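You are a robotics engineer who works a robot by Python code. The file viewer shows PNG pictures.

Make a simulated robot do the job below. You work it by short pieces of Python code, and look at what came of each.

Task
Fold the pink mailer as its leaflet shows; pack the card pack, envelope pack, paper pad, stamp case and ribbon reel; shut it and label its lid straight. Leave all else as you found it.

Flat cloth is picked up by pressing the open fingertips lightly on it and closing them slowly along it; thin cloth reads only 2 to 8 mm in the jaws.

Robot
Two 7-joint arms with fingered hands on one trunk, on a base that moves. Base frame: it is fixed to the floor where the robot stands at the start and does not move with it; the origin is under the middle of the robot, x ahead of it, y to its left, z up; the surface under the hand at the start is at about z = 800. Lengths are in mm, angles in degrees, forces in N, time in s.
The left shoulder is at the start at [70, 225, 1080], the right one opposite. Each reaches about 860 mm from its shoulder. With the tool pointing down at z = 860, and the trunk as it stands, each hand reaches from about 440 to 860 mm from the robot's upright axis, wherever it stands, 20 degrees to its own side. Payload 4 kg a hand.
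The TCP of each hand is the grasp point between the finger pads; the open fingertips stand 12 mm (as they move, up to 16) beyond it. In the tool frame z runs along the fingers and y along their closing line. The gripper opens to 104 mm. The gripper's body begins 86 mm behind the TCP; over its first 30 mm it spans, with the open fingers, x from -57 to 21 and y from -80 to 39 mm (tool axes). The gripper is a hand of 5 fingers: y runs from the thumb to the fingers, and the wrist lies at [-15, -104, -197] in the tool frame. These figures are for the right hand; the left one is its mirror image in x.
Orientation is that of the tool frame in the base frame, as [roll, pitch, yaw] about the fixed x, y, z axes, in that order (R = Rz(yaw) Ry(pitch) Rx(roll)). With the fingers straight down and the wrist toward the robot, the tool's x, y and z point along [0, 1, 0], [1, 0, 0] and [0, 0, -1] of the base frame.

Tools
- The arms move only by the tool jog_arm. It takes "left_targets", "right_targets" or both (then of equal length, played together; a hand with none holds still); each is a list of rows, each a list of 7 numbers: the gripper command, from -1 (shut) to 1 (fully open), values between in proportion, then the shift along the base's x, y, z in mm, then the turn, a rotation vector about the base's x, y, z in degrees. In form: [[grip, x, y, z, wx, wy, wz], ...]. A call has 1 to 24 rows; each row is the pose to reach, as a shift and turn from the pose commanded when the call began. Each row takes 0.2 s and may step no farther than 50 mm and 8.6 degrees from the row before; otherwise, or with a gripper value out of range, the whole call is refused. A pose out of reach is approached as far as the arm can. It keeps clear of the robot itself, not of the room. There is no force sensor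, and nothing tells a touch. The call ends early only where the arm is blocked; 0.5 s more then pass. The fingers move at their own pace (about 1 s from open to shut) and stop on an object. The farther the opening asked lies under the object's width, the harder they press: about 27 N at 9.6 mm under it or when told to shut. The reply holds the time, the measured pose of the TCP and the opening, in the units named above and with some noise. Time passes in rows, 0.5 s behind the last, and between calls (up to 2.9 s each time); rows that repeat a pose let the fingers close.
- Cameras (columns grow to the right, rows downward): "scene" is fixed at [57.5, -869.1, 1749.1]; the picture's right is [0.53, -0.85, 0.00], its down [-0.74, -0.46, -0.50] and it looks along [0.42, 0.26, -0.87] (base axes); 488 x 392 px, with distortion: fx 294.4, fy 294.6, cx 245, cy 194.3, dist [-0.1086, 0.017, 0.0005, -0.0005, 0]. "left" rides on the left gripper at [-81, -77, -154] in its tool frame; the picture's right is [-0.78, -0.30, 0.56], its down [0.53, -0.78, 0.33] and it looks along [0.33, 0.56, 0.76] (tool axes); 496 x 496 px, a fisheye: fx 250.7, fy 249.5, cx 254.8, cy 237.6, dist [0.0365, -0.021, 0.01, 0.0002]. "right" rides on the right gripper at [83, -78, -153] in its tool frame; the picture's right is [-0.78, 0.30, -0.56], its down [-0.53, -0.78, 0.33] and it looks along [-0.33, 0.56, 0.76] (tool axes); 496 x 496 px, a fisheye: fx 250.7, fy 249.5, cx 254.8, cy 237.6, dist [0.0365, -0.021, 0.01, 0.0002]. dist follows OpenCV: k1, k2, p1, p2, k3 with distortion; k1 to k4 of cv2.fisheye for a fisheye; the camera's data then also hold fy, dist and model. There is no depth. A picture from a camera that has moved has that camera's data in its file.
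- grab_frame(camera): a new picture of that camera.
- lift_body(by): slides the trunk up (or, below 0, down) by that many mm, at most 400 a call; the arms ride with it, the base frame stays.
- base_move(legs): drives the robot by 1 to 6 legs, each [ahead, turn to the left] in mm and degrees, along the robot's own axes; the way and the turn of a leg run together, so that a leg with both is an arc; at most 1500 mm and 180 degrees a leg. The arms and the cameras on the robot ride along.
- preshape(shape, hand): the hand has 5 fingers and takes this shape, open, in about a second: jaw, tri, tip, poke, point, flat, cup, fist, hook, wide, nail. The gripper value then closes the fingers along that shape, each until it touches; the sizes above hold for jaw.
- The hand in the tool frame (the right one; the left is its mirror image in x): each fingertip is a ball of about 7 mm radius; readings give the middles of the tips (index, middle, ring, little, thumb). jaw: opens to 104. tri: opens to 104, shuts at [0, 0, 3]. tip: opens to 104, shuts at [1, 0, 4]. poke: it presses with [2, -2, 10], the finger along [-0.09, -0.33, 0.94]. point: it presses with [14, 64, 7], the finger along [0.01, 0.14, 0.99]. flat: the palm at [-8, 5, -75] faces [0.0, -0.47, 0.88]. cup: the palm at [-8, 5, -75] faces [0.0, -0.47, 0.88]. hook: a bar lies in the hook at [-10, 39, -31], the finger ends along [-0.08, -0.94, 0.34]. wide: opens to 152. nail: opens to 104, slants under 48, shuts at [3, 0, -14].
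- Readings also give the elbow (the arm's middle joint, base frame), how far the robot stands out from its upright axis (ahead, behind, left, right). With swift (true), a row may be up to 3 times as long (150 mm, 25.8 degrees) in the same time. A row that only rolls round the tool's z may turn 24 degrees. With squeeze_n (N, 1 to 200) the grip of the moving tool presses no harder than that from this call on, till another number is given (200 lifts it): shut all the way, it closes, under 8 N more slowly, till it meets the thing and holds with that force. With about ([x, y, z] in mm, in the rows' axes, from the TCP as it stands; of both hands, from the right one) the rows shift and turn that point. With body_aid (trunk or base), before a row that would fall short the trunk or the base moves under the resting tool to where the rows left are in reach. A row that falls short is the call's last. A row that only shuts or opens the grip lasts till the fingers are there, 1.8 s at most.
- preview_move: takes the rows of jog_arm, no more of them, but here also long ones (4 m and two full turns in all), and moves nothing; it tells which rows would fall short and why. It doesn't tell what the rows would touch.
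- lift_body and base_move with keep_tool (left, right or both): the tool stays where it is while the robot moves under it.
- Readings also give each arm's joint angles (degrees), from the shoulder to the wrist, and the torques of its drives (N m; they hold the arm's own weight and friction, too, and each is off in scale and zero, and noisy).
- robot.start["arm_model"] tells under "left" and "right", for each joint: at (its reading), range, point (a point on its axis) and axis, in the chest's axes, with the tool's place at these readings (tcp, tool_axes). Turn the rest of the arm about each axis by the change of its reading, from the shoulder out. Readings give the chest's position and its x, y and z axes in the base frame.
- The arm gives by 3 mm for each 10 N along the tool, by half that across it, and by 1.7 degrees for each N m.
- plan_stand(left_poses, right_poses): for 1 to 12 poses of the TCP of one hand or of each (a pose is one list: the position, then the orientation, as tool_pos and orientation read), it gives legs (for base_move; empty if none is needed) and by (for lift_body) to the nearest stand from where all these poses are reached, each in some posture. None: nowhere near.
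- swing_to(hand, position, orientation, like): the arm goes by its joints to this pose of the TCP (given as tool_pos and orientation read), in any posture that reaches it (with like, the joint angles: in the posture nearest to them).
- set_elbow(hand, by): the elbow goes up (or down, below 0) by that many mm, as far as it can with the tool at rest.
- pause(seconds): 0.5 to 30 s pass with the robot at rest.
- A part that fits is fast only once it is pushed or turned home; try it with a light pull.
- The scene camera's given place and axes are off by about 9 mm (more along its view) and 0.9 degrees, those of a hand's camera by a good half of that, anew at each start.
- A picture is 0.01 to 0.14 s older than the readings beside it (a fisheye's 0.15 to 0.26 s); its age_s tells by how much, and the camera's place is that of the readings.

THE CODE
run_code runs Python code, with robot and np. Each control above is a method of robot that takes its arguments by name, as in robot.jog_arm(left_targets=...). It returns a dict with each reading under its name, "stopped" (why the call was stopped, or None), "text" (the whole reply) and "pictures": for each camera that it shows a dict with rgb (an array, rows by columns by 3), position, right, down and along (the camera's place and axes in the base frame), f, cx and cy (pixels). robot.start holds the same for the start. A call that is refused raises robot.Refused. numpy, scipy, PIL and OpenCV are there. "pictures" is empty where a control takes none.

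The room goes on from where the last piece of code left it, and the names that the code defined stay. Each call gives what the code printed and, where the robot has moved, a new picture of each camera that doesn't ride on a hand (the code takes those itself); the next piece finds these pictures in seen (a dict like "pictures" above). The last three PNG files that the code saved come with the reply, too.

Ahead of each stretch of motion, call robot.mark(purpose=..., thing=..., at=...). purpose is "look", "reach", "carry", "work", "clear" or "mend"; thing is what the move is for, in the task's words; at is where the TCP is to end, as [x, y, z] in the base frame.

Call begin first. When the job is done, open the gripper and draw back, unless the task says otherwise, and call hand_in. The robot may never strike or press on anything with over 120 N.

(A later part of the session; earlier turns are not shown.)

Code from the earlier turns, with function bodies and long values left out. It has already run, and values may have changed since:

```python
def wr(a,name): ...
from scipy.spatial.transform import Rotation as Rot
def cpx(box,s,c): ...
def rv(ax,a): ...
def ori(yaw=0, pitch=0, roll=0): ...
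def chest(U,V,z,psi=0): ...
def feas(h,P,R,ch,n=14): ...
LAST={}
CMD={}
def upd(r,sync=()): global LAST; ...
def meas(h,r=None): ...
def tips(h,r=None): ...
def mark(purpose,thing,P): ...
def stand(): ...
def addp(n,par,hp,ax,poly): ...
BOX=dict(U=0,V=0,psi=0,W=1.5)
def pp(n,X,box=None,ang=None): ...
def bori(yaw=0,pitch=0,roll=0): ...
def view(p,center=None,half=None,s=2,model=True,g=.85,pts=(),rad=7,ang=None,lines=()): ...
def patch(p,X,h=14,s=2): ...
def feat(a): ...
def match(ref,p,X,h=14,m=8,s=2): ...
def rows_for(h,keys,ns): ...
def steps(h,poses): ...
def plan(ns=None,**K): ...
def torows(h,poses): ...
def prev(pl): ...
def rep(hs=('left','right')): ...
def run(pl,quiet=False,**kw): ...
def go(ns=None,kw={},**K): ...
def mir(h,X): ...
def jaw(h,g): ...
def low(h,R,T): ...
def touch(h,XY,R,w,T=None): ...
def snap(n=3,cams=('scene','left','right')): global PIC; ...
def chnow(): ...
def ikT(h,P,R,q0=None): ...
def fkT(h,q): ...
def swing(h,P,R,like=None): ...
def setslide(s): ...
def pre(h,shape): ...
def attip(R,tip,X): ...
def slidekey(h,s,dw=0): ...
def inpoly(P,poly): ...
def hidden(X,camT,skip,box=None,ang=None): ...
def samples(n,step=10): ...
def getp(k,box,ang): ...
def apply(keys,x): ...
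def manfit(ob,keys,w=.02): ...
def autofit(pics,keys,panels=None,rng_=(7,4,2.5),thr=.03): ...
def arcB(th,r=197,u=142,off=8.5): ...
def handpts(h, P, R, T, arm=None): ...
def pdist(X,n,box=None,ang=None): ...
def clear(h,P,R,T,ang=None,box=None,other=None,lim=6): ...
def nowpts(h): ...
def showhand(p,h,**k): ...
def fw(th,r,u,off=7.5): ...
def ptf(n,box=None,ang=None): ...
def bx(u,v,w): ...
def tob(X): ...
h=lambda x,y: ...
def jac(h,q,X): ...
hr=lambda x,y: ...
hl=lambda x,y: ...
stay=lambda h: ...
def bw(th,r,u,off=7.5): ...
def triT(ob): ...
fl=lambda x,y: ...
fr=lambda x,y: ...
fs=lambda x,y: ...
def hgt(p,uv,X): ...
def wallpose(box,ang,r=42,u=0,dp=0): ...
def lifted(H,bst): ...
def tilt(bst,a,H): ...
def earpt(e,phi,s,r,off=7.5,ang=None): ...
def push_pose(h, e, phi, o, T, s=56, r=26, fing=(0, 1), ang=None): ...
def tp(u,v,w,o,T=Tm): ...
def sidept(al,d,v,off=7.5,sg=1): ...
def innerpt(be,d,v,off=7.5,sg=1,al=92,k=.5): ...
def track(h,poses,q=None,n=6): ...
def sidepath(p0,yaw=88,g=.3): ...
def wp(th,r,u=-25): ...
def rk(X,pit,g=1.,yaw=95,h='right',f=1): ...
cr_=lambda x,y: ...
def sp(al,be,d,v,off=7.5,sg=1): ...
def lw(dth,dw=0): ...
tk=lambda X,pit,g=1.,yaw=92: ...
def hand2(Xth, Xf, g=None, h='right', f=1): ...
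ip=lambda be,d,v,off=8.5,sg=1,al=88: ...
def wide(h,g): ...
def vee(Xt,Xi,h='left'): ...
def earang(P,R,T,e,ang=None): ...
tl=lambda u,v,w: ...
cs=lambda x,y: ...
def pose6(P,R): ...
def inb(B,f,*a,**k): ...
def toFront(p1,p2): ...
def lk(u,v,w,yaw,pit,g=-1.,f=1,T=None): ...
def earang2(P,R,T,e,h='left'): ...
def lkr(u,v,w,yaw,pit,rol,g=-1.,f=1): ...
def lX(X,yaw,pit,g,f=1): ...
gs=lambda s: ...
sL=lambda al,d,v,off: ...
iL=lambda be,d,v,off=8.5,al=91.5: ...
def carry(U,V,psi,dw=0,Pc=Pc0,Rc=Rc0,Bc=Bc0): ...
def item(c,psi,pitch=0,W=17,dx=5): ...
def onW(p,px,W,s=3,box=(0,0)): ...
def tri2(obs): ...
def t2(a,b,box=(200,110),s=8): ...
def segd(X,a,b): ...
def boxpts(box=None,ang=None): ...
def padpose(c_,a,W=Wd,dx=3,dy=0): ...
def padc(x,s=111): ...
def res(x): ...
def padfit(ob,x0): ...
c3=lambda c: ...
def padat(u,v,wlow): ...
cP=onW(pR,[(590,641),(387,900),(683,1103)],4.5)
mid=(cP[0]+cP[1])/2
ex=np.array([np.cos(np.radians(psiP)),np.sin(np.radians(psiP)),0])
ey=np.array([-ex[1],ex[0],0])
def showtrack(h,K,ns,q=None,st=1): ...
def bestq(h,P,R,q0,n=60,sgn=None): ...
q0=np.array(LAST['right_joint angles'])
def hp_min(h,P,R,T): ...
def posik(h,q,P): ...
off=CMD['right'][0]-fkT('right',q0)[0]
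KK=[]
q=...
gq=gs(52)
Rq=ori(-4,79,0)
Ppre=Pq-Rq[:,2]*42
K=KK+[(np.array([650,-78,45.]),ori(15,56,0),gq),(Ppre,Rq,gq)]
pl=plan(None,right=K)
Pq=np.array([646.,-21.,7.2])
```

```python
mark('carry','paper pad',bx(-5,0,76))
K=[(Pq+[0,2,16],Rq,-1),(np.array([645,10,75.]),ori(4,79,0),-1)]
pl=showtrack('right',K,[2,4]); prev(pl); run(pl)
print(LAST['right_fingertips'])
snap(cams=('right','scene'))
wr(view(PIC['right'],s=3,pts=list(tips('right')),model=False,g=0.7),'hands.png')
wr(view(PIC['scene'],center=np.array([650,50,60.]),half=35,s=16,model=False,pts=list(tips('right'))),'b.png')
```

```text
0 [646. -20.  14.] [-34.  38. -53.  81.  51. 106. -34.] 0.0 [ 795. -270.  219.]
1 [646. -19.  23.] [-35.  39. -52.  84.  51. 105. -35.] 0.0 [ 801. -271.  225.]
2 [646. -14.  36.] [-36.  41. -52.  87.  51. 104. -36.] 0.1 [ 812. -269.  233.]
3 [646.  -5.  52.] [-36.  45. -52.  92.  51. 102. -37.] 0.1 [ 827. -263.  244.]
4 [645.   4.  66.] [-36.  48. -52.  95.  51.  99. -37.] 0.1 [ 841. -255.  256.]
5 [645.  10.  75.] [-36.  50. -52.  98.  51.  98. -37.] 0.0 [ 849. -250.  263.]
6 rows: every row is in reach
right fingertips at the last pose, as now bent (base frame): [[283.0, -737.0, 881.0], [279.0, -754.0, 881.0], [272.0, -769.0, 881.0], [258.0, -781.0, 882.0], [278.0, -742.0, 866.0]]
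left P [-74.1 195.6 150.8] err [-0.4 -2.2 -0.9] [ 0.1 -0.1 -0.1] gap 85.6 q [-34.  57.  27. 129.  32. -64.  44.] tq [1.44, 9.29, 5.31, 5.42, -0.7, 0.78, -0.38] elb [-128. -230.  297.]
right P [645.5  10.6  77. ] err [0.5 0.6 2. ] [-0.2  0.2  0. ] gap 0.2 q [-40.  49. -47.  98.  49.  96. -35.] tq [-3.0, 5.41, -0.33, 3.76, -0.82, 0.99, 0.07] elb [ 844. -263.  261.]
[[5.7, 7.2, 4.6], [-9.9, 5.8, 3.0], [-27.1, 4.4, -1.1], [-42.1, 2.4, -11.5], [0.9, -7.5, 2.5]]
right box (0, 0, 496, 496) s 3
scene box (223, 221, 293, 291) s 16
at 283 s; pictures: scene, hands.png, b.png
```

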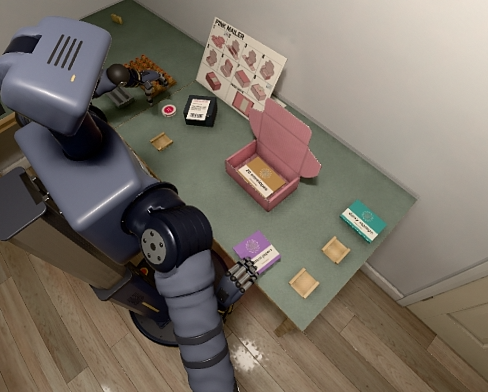

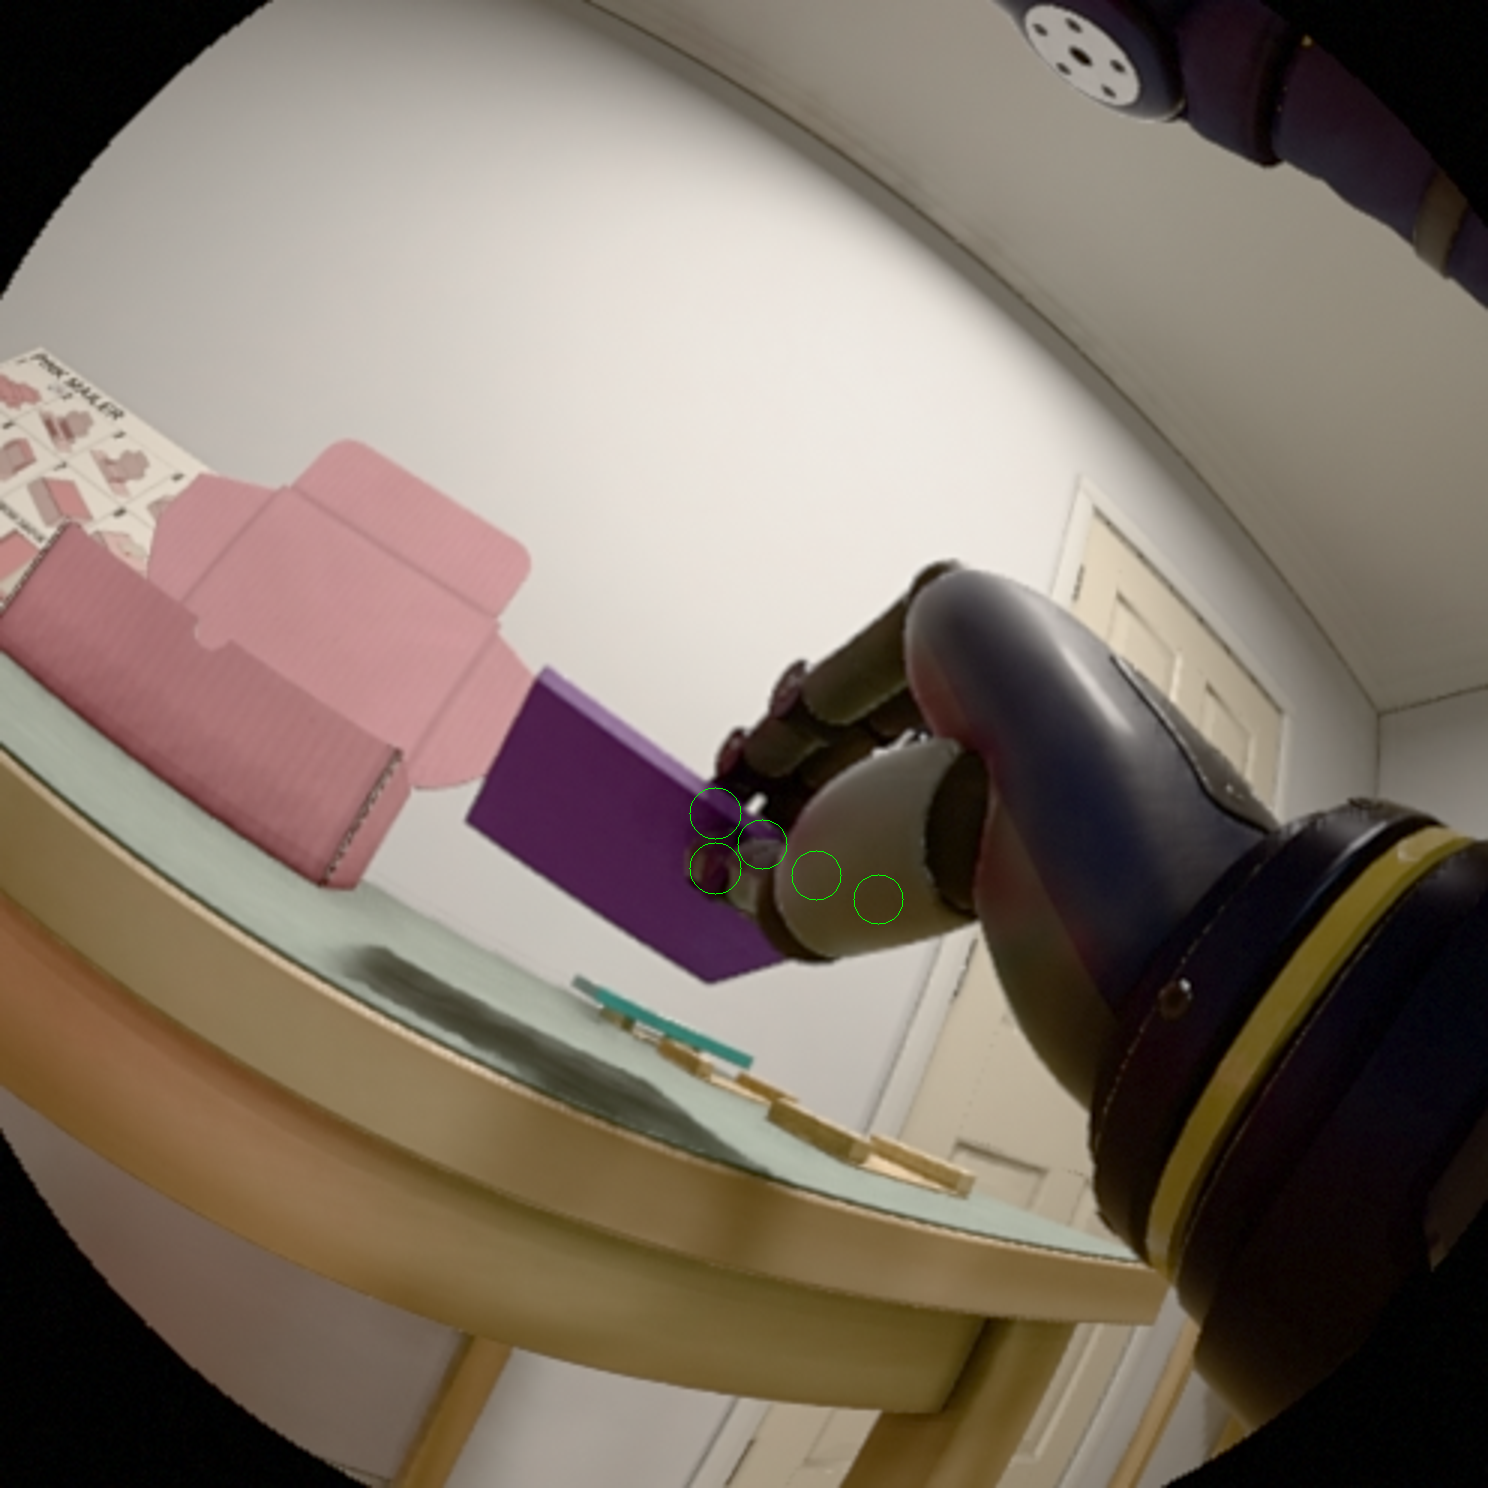

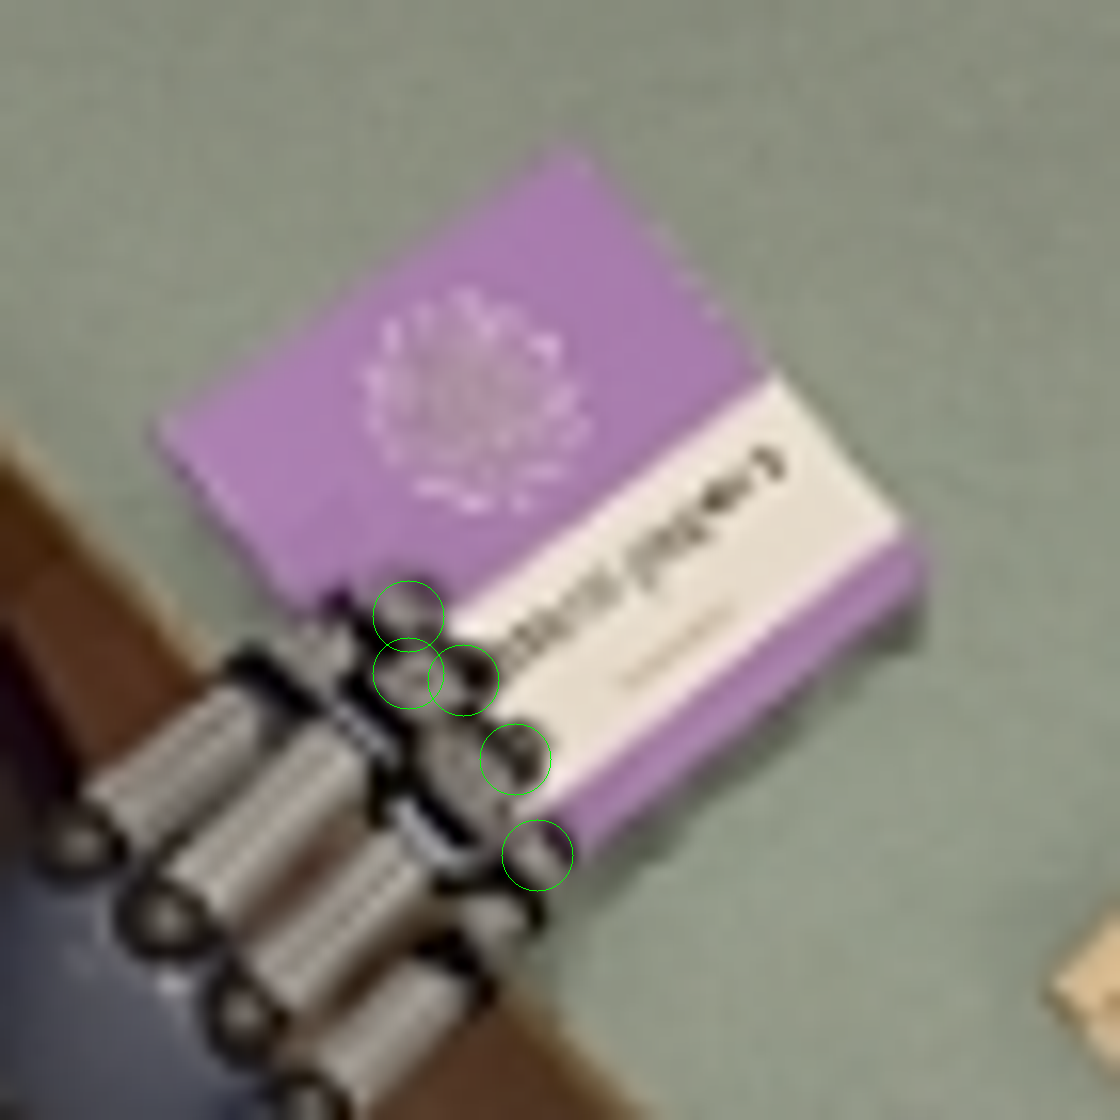

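```python
pR=PIC['right'];S=PIC['scene']
sc=lambda c:cpx((223,221),16,c)
ob=[(S,(-55.5,-55.5),sc((152,428))),(S,(-55.5,55.5),sc((572,138))),(S,(55.5,55.5),sc((938,565))),(pR,(-55.5,-55.5),c3((547,664))),(pR,(-55.5,55.5,-5),c3((466,821))),(pR,(55.5,55.5,-5),c3((710,983))),(pR,(-55.5,-55.5,-5),c3((538,680)))]
xp=padfit(ob,[640,50,75,0,0,0])
Pm,Rm=meas('right')[:2]
PADT=np.array([Rm.T@(padc(xp)(a,b,c)-Pm) for c in(0,-5) for a,b in [(-55.5,-55.5),(55.5,-55.5),(55.5,55.5),(-55.5,55.5)]])
print(PADT)
RpT=Rm.T@Rot.from_rotvec(np.radians(xp[3:6])).as_matrix()
Tt=np.array(LAST['right_fingertips'])
def padplace(tilt,ufar,v=2,wlow=18.5):
    Rpad=rv([0,0,1],BOX['psi']+90)@rv([1,0,0],-tilt)
    R=Rpad@RpT.T
    far=PADT[[6,7]].mean(0)
    return bx(ufar,v,wlow)-R@far,R
for tilt in(20,25,30,35):
    P,R=padplace(tilt,-78)
    X=np.array([tob(P+R@x) for x in PADT])
    print(tilt,tob(P),np.degrees(np.arccos(-R[2,2])).round(0),X.min(0),X.max(0),clear('right',P,R,Tt,lim=15),clear('right',P,R,wide('right',gs(80)),lim=15))
```

```text
[638.4  55.2  71.2 -14.2   5.9  -2.9] [ 0.2 -0.1 -0.   0.1 -0.1 -0.1  0.4  0.4 -0.1 -0.1  0.1 -0.  -0.4 -0.4]
corner [581.2   4.9  90.2]
corner [691.5  -2.   79.6]
corner [695.6 105.5  52.2]
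corner [585.3 112.4  62.8]
[  2.3 -40.7   2.2]
[ 18.  -40.6   2.7]
[ 35.6 -42.8   3.2]
[ 51.8 -51.4   2.6]
[  9.  -41.5 -11.8]
[[ 64.6  12.5  -3.8]
 [-45.   -0.4 -16.1]
 [-56.7  -6.4  94.1]
 [ 52.9   6.4 106.5]
 [ 65.2   7.5  -4. ]
 [-44.4  -5.3 -16.3]
 [-56.1 -11.4  93.9]
 [ 53.5   1.5 106.3]]
20 [15.6 11.3 53.2] 73.0 [-79.7 -53.5  18.5] [26.3 57.5 61.2] {'B:palm': -4.3, 'B:f3': 12.6, 'lid:palm': -3.0, 'lid:f3': 6.3, 'eFR:palm': 8.9, 'eFR:th': 5.4, 'eBR:palm': -17.1, 'eBR:th': -17.4, 'sR:palm': -18.0, 'sR:th': -15.8, 'pR:palm': -18.2, 'pR:th': 5.2, 'iR:palm': -17.6, 'iR:th': -14.8, 'wR:palm': -2.6, 'table:cam': -11.7, 'table:wrist': -31.3} {'base:th': 5.5, 'B:palm': -4.3, 'lid:palm': -3.0, 'lid:f3': 6.3, 'eFR:palm': 8.9, 'eFR:th': 5.7, 'eBR:palm': -17.1, 'eBR:th': -17.1, 'sR:palm': -18.0, 'sR:th': -16.2, 'pR:palm': -18.2, 'pR:th': 5.2, 'iR:palm': -17.6, 'iR:th': -17.5, 'wR:palm': -2.6, 'table:th': 7.3, 'table:cam': -11.7, 'table:wrist': -31.3}
25 [12.2 11.3 61.2] 68.0 [-80.1 -53.5  18.5] [22.6 57.5 69.9] {'B:palm': -2.6, 'B:f3': 14.0, 'lid:palm': -2.7, 'lid:f3': 7.4, 'eFR:th': 7.1, 'eBR:palm': -8.5, 'eBR:th': -16.4, 'sR:palm': -11.8, 'sR:th': -18.1, 'sR:wrist': 13.6, 'pR:palm': -11.8, 'pR:th': -12.0, 'iR:palm': -7.8, 'iR:th': -17.9, 'wR:palm': -4.9, 'table:cam': 14.1, 'table:wrist': -4.4} {'base:th': 14.5, 'B:palm': -2.6, 'lid:palm': -2.7, 'lid:f3': 7.4, 'eFR:th': 6.6, 'eBR:palm': -8.5, 'eBR:th': -16.4, 'sR:palm': -11.8, 'sR:th': -18.1, 'sR:wrist': 13.6, 'pR:palm': -11.8, 'pR:th': -12.0, 'iR:palm': -7.8, 'iR:th': -16.5, 'wR:palm': -4.9, 'table:cam': 14.1, 'table:wrist': -4.4}
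30 [ 8.1 11.3 68.9] 63.0 [-80.5 -53.5  18.5] [18.1 57.5 78.3] {'B:palm': 5.2, 'lid:palm': -2.5, 'lid:f3': 8.4, 'eBR:palm': 3.0, 'eBR:th': -3.0, 'eBR:wrist': 12.5, 'sR:palm': -0.1, 'sR:th': -7.3, 'sR:wrist': 9.4, 'pR:palm': -0.1, 'pR:th': -8.9, 'pR:wrist': 9.4, 'iR:palm': 3.3, 'iR:th': -8.8, 'wR:palm': -6.4, 'wR:wrist': 1.1} {'B:palm': 5.2, 'lid:palm': -2.5, 'lid:f3': 8.4, 'eFR:th': 14.1, 'eBR:palm': 3.0, 'eBR:th': -4.5, 'eBR:wrist': 12.5, 'sR:palm': -0.1, 'sR:th': -7.3, 'sR:wrist': 9.4, 'pR:palm': -0.1, 'pR:th': -11.8, 'pR:wrist': 9.4, 'iR:palm': 3.3, 'iR:th': -11.8, 'wR:palm': -6.4, 'wR:wrist': 1.1}
35 [ 3.4 11.3 76.2] 58.0 [-80.9 -53.5  18.5] [12.9 57.5 86.3] {'lid:palm': -2.3, 'lid:f3': 9.4, 'eBR:th': 13.0, 'eBR:wrist': 12.7, 'sR:palm': 12.5, 'sR:th': 10.0, 'sR:wrist': 9.0, 'pR:palm': 12.5, 'pR:th': 7.8, 'pR:wrist': 9.0, 'iR:th': 7.8, 'wR:palm': -5.7, 'wR:wrist': -10.2} {'lid:palm': -2.3, 'lid:f3': 9.4, 'eBR:th': 9.9, 'eBR:wrist': 12.7, 'sR:palm': 12.5, 'sR:th': 8.5, 'sR:wrist': 9.0, 'pR:palm': 12.5, 'pR:th': 3.6, 'pR:wrist': 9.0, 'iR:th': 3.6, 'wR:palm': -5.7, 'wR:wrist': -10.2}
at 283 s; pictures: none, as the robot has not moved
```

```python
def padplace(tilt,uc,vc=2,dy=0,roll=0,wlow=18.5):
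    Rz=rv([0,0,1],BOX['psi']+90+dy)
    Rpad=Rz@rv([1,0,0],-tilt)@rv([0,1,0],roll)
    R=Rpad@RpT.T
    far=PADT[[6,7]].mean(0)
    P=bx(uc,vc,0)+Rz@np.array([0,55.5,0])-R@far
    P[2]=wlow-(PADT@R.T)[:,2].min()
    return P,R
for tilt,dy,roll in[(35,-8,0),(35,-8,-4),(37,-9,0),(37,-9,-5),(35,-10,-5)]:
    P,R=padplace(tilt,-20,2,dy,roll)
    X=np.array([tob(P+R@x) for x in PADT])
    print(tilt,dy,roll,tob(P),X.min(0),X.max(0),clear('right',P,R,Tt,lim=12),clear('right',P,R,wide('right',gs(80)),lim=12))
```

```text
35 -8 0 [ 6.9  7.6 76.2] [-85.5 -57.9  18.5] [22.8 65.1 86.3] {'sR:th': 8.6, 'pR:th': 6.4, 'iR:th': 6.4} {'sR:th': 5.7, 'pR:th': 0.7, 'iR:th': 0.7}
35 -8 -4 [ 6.6  7.6 79.9] [-83.3 -58.1  18.5] [20.6 64.9 92.6] {'pR:th': 10.6, 'iR:th': 10.6, 'wR:wrist': 10.0} {'sR:th': 9.1, 'pR:th': 4.1, 'iR:th': 4.1, 'wR:wrist': 10.0}
37 -9 0 [ 5.   7.4 79. ] [-86.5 -58.   18.5] [21.4 66.  89.3] {} {'sR:th': 11.7, 'pR:th': 6.7, 'iR:th': 6.7}
37 -9 -5 [ 4.5  7.4 83.5] [-83.6 -58.2  18.5] [18.5 65.8 97. ] {'wR:wrist': 9.9} {'pR:th': 10.4, 'iR:th': 10.4, 'wR:wrist': 9.9}
35 -10 -5 [ 6.6  6.6 80.8] [-84.4 -59.1  18.5] [21.8 66.6 94.2] {'pR:th': 11.6, 'iR:th': 11.6} {'sR:th': 9.8, 'pR:th': 4.9, 'iR:th': 4.9}
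at 283 s; pictures: none, as the robot has not moved
```

```python
Pf,Rf=padplace(36,-20,1,-8,-2)
Ph_,Rh_=padplace(24,-8,-4,-10,-2,wlow=88)
K=[(np.array([630,75,135.]),ori(30,76,0),-1),(np.array([545,190,152.]),ori(60,72,0),-1),(Ph_,Rh_,-1),(Pf+[0,0,12],Rf,-1)]
pl=showtrack('right',K,None,st=3)
for P,R,g_ in pl['right']:
    XX=np.array([P+R@(PADT[4]*a*b+PADT[5]*(1-a)*b+PADT[6]*(1-a)*(1-b)+PADT[7]*a*(1-b)) for a in np.linspace(0,1,9) for b in np.linspace(0,1,9)])
    dm={n:round(float(np.min(pdist(XX,n))),0) for n in('F','B','lid','iR','iL','sR','wR')}
    print(P.round(0),{k:v for k,v in dm.items() if v<14},clear('right',P,R,Tt,lim=12))
prev(pl)
```

```text
0 [643.  21.  88.] [-39.  53. -47. 101.  48.  93. -34.] 0.1 [ 859. -250.  278.]
3 [630.  75. 135.] [-33.  70. -46. 110.  48.  81. -21.] 0.3 [ 910. -183.  337.]
6 [569. 162. 151.] [ -9.  69. -47. 108.  33.  59.   7.] 0.0 [ 905. -133.  316.]
9 [497. 244. 146.] [ 25.  52. -60.  87.   6.  61.  42.] 0.0 [853. -28. 260.]
12 [442. 286. 111.] [ 41.  39. -70.  69.  -8.  67.  52.] 0.2 [793.  51. 252.]
13 [433. 289.  91.] [ 43.  38. -73.  68. -12.  63.  56.] 0.2 [788.  61. 256.]
[643.  21.  88.] {} {}
[640.  37. 106.] {} {}
[636.  55. 123.] {} {}
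[630.  75. 135.] {} {}
[617. 100. 141.] {} {}
[595. 130. 147.] {} {}
[569. 162. 151.] {} {}
[545. 190. 152.] {} {}
[521. 217. 150.] {} {}
[497. 244. 146.] {} {}
[474. 267. 139.] {} {}
[456. 280. 131.] {} {}
[442. 286. 111.] {'B': 12.0} {}
[433. 289.  91.] {'B': 10.0} {'wR:wrist': 11.9}
14 rows: every row is in reach
right fingertips at the last pose, as now bent (base frame): [[597.0, -602.0, 896.0], [612.0, -607.0, 896.0], [627.0, -615.0, 898.0], [639.0, -629.0, 904.0], [600.0, -612.0, 884.0]]
at 283 s; pictures: scene
```

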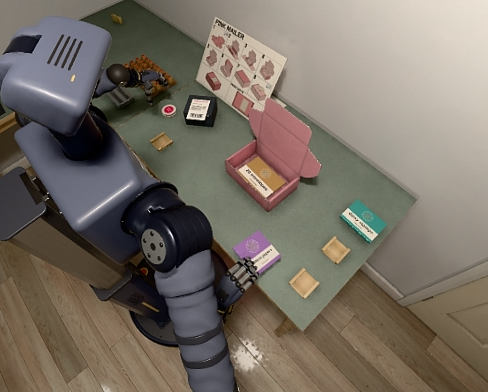

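```python
pl=plan([4,5,5],right=K[:3])
run(pl)
snap(cams=('right','scene'))
autofit([PIC['scene'],PIC['right']],['U','V','psi'])
Pm,Rm=meas('right')[:2]
ln=[[Pm+Rm@PADT[i] for i in(0,1,2,3,0)]]
wr(view(PIC['right'],s=3,lines=ln,g=0.7),'hands.png')
wr(view(PIC['scene'],center=bx(0,0,70),half=70,s=10,lines=ln),'b.png')
```

```text
left P [-74.  195.5 150.9] err [-0.3 -2.3 -0.8] [ 0.1 -0.1 -0.1] gap 85.6 q [-34.  57.  27. 129.  32. -64.  44.] tq [1.18, 8.76, 5.36, 5.32, -0.72, 0.83, -0.33] elb [-128. -230.  297.]
right P [455.2 279.9 131.8] err [-0.4 -0.2  0.6] [ 0.3 -0.1  0.1] gap 0.2 q [ 38.  40. -66.  70.  -5.  70.  50.] tq [12.21, 5.14, 5.44, 4.12, 1.13, 0.53, -0.07] elb [801.  37. 247.]
{'U': 428.1, 'V': 283.0, 'psi': -1.7} bias [ 0.6 -0.3] 330 med 0.39
right box (0, 0, 496, 496) s 3
scene box (191, 98, 331, 238) s 10
at 287 s; pictures: scene, hands.png, b.png
```

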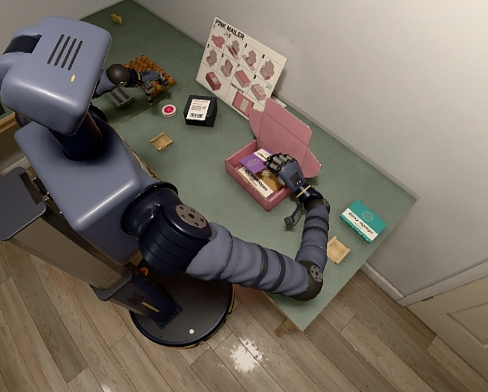

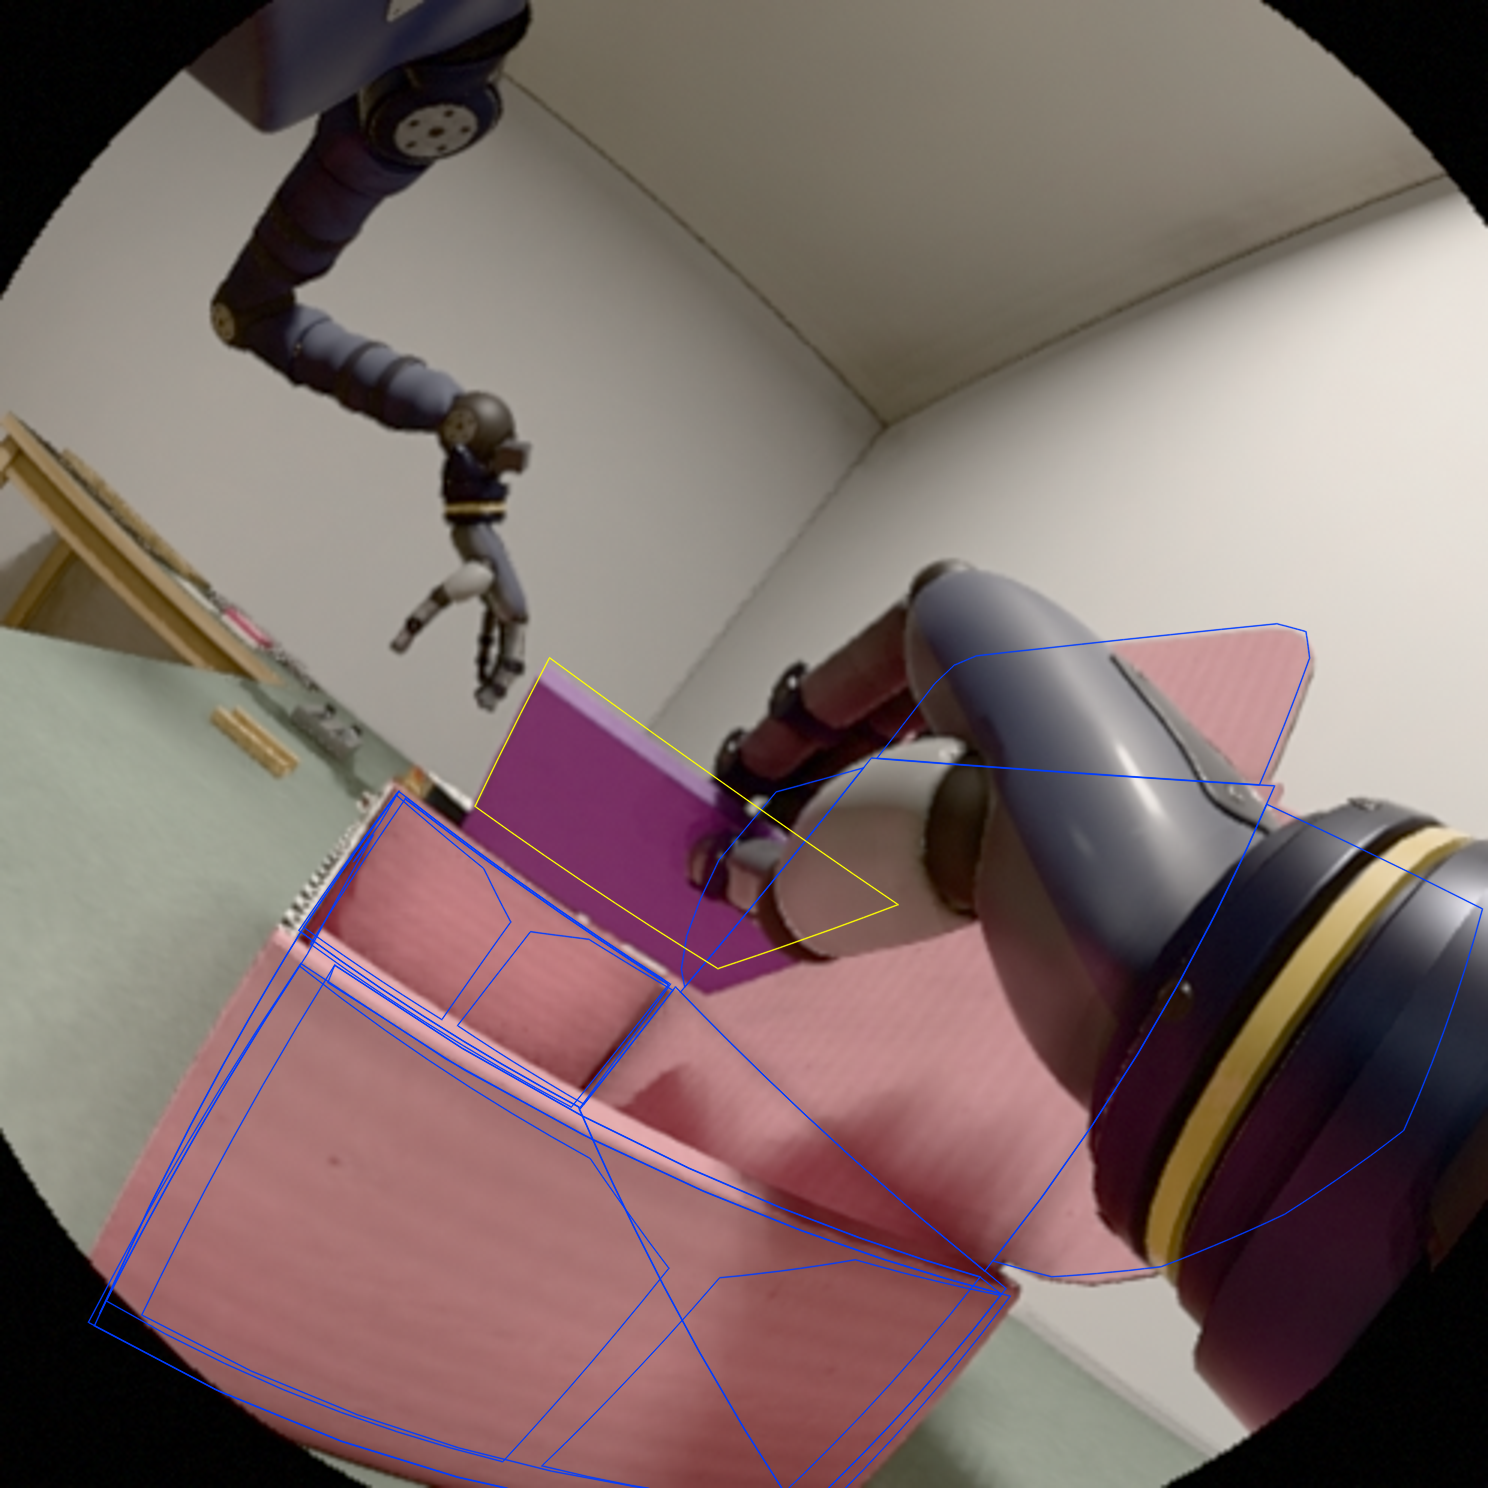

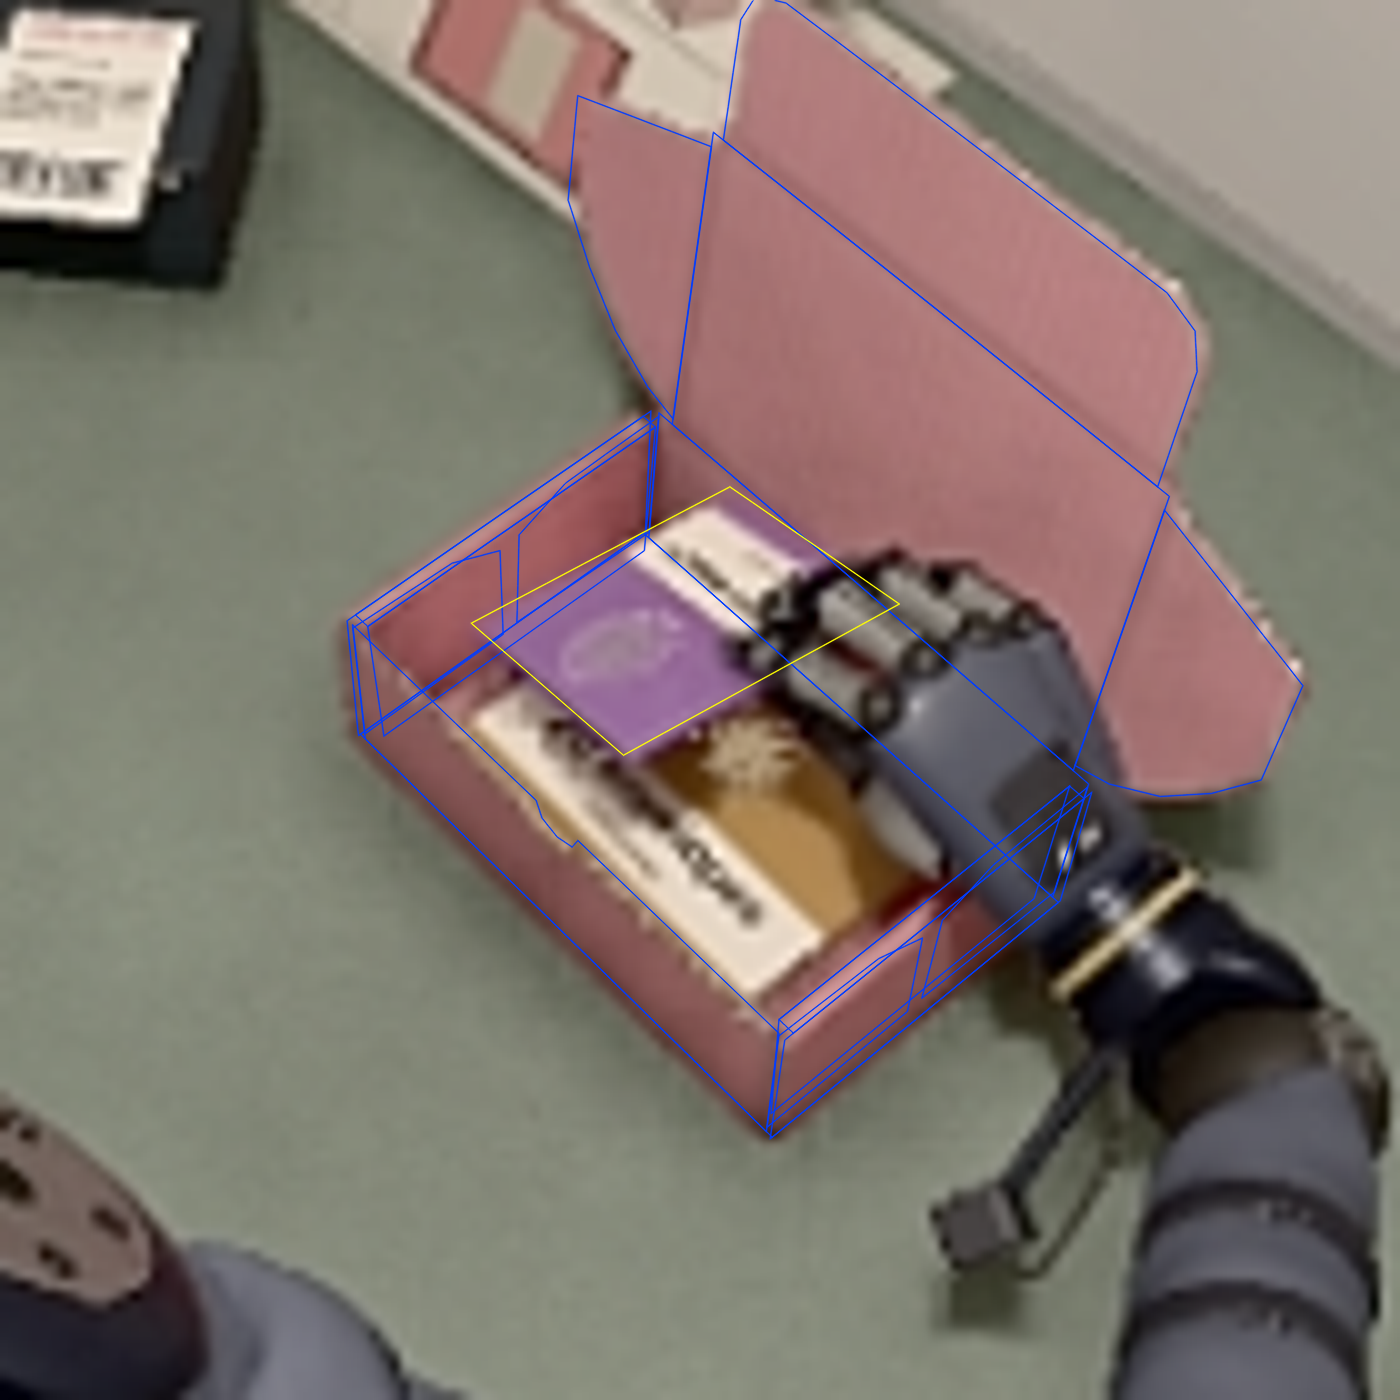

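```python
Pf,Rf=padplace(36,-17,1,-8,-2)
go([3,2],right=[(Pf+[0,0,14],Rf,-1),(Pf,Rf,-1)])
snap(cams=('scene',)); a=view(PIC['scene'],center=bx(0,0,50),half=55,s=9,model=False)
mark('clear','paper pad',Pf+[60,-10,60])
go([1,1],right=[(Pf,Rf,gs(50)),(Pf,Rf,gs(88))])
print([tob(x) for x in tips('right')])
snap(cams=('right','scene'))
wr(view(PIC['right'],s=3,g=0.7,model=False),'hands.png')
wr(np.hstack([a,view(PIC['scene'],center=bx(0,0,50),half=55,s=9,model=False)]),'b.png')
```

```text
left P [-74.2 195.8 150.7] err [-0.5 -2.  -1. ] [ 0.1 -0.1 -0.1] gap 85.6 q [-34.  57.  27. 129.  32. -64.  44.] tq [1.48, 9.07, 5.08, 5.38, -0.68, 0.82, -0.34] elb [-128. -230.  297.]
right P [436.  291.3  80.3] err [-1.1  1.8  0.8] [-0.1  0.3 -0.3] gap 0.2 q [ 42.  37. -72.  65. -12.  65.  55.] tq [13.1, 3.78, 4.8, 3.17, 0.91, 0.49, -0.02] elb [783.  62. 249.]
scene box (206, 116, 316, 226) s 9
left P [-74.1 195.7 150.7] err [-0.5 -2.1 -1. ] [ 0.1 -0.1 -0.1] gap 85.6 q [-34.  57.  27. 129.  32. -64.  44.] tq [1.31, 8.99, 5.13, 5.24, -0.73, 0.8, -0.33] elb [-128. -230.  297.]
right P [436.  291.5  80. ] err [-1.   2.1  0.5] [-0.1  0.3 -0.3] gap 75.3 q [ 42.  37. -72.  65. -12.  65.  55.] tq [13.42, 3.55, 5.3, 3.21, 0.97, 0.58, 0.02] elb [783.  62. 249.]
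[array([-19.4,  -0.3, 114.1]), array([-20.4,  16.1, 115.1]), array([-18.2,  34. , 119.7]), array([ -6.3,  48. , 128.8]), array([30.2, 12.3, 39.9])]
right box (0, 0, 496, 496) s 3
scene box (206, 116, 316, 226) s 9
at 290 s; pictures: scene, hands.png, b.png
```

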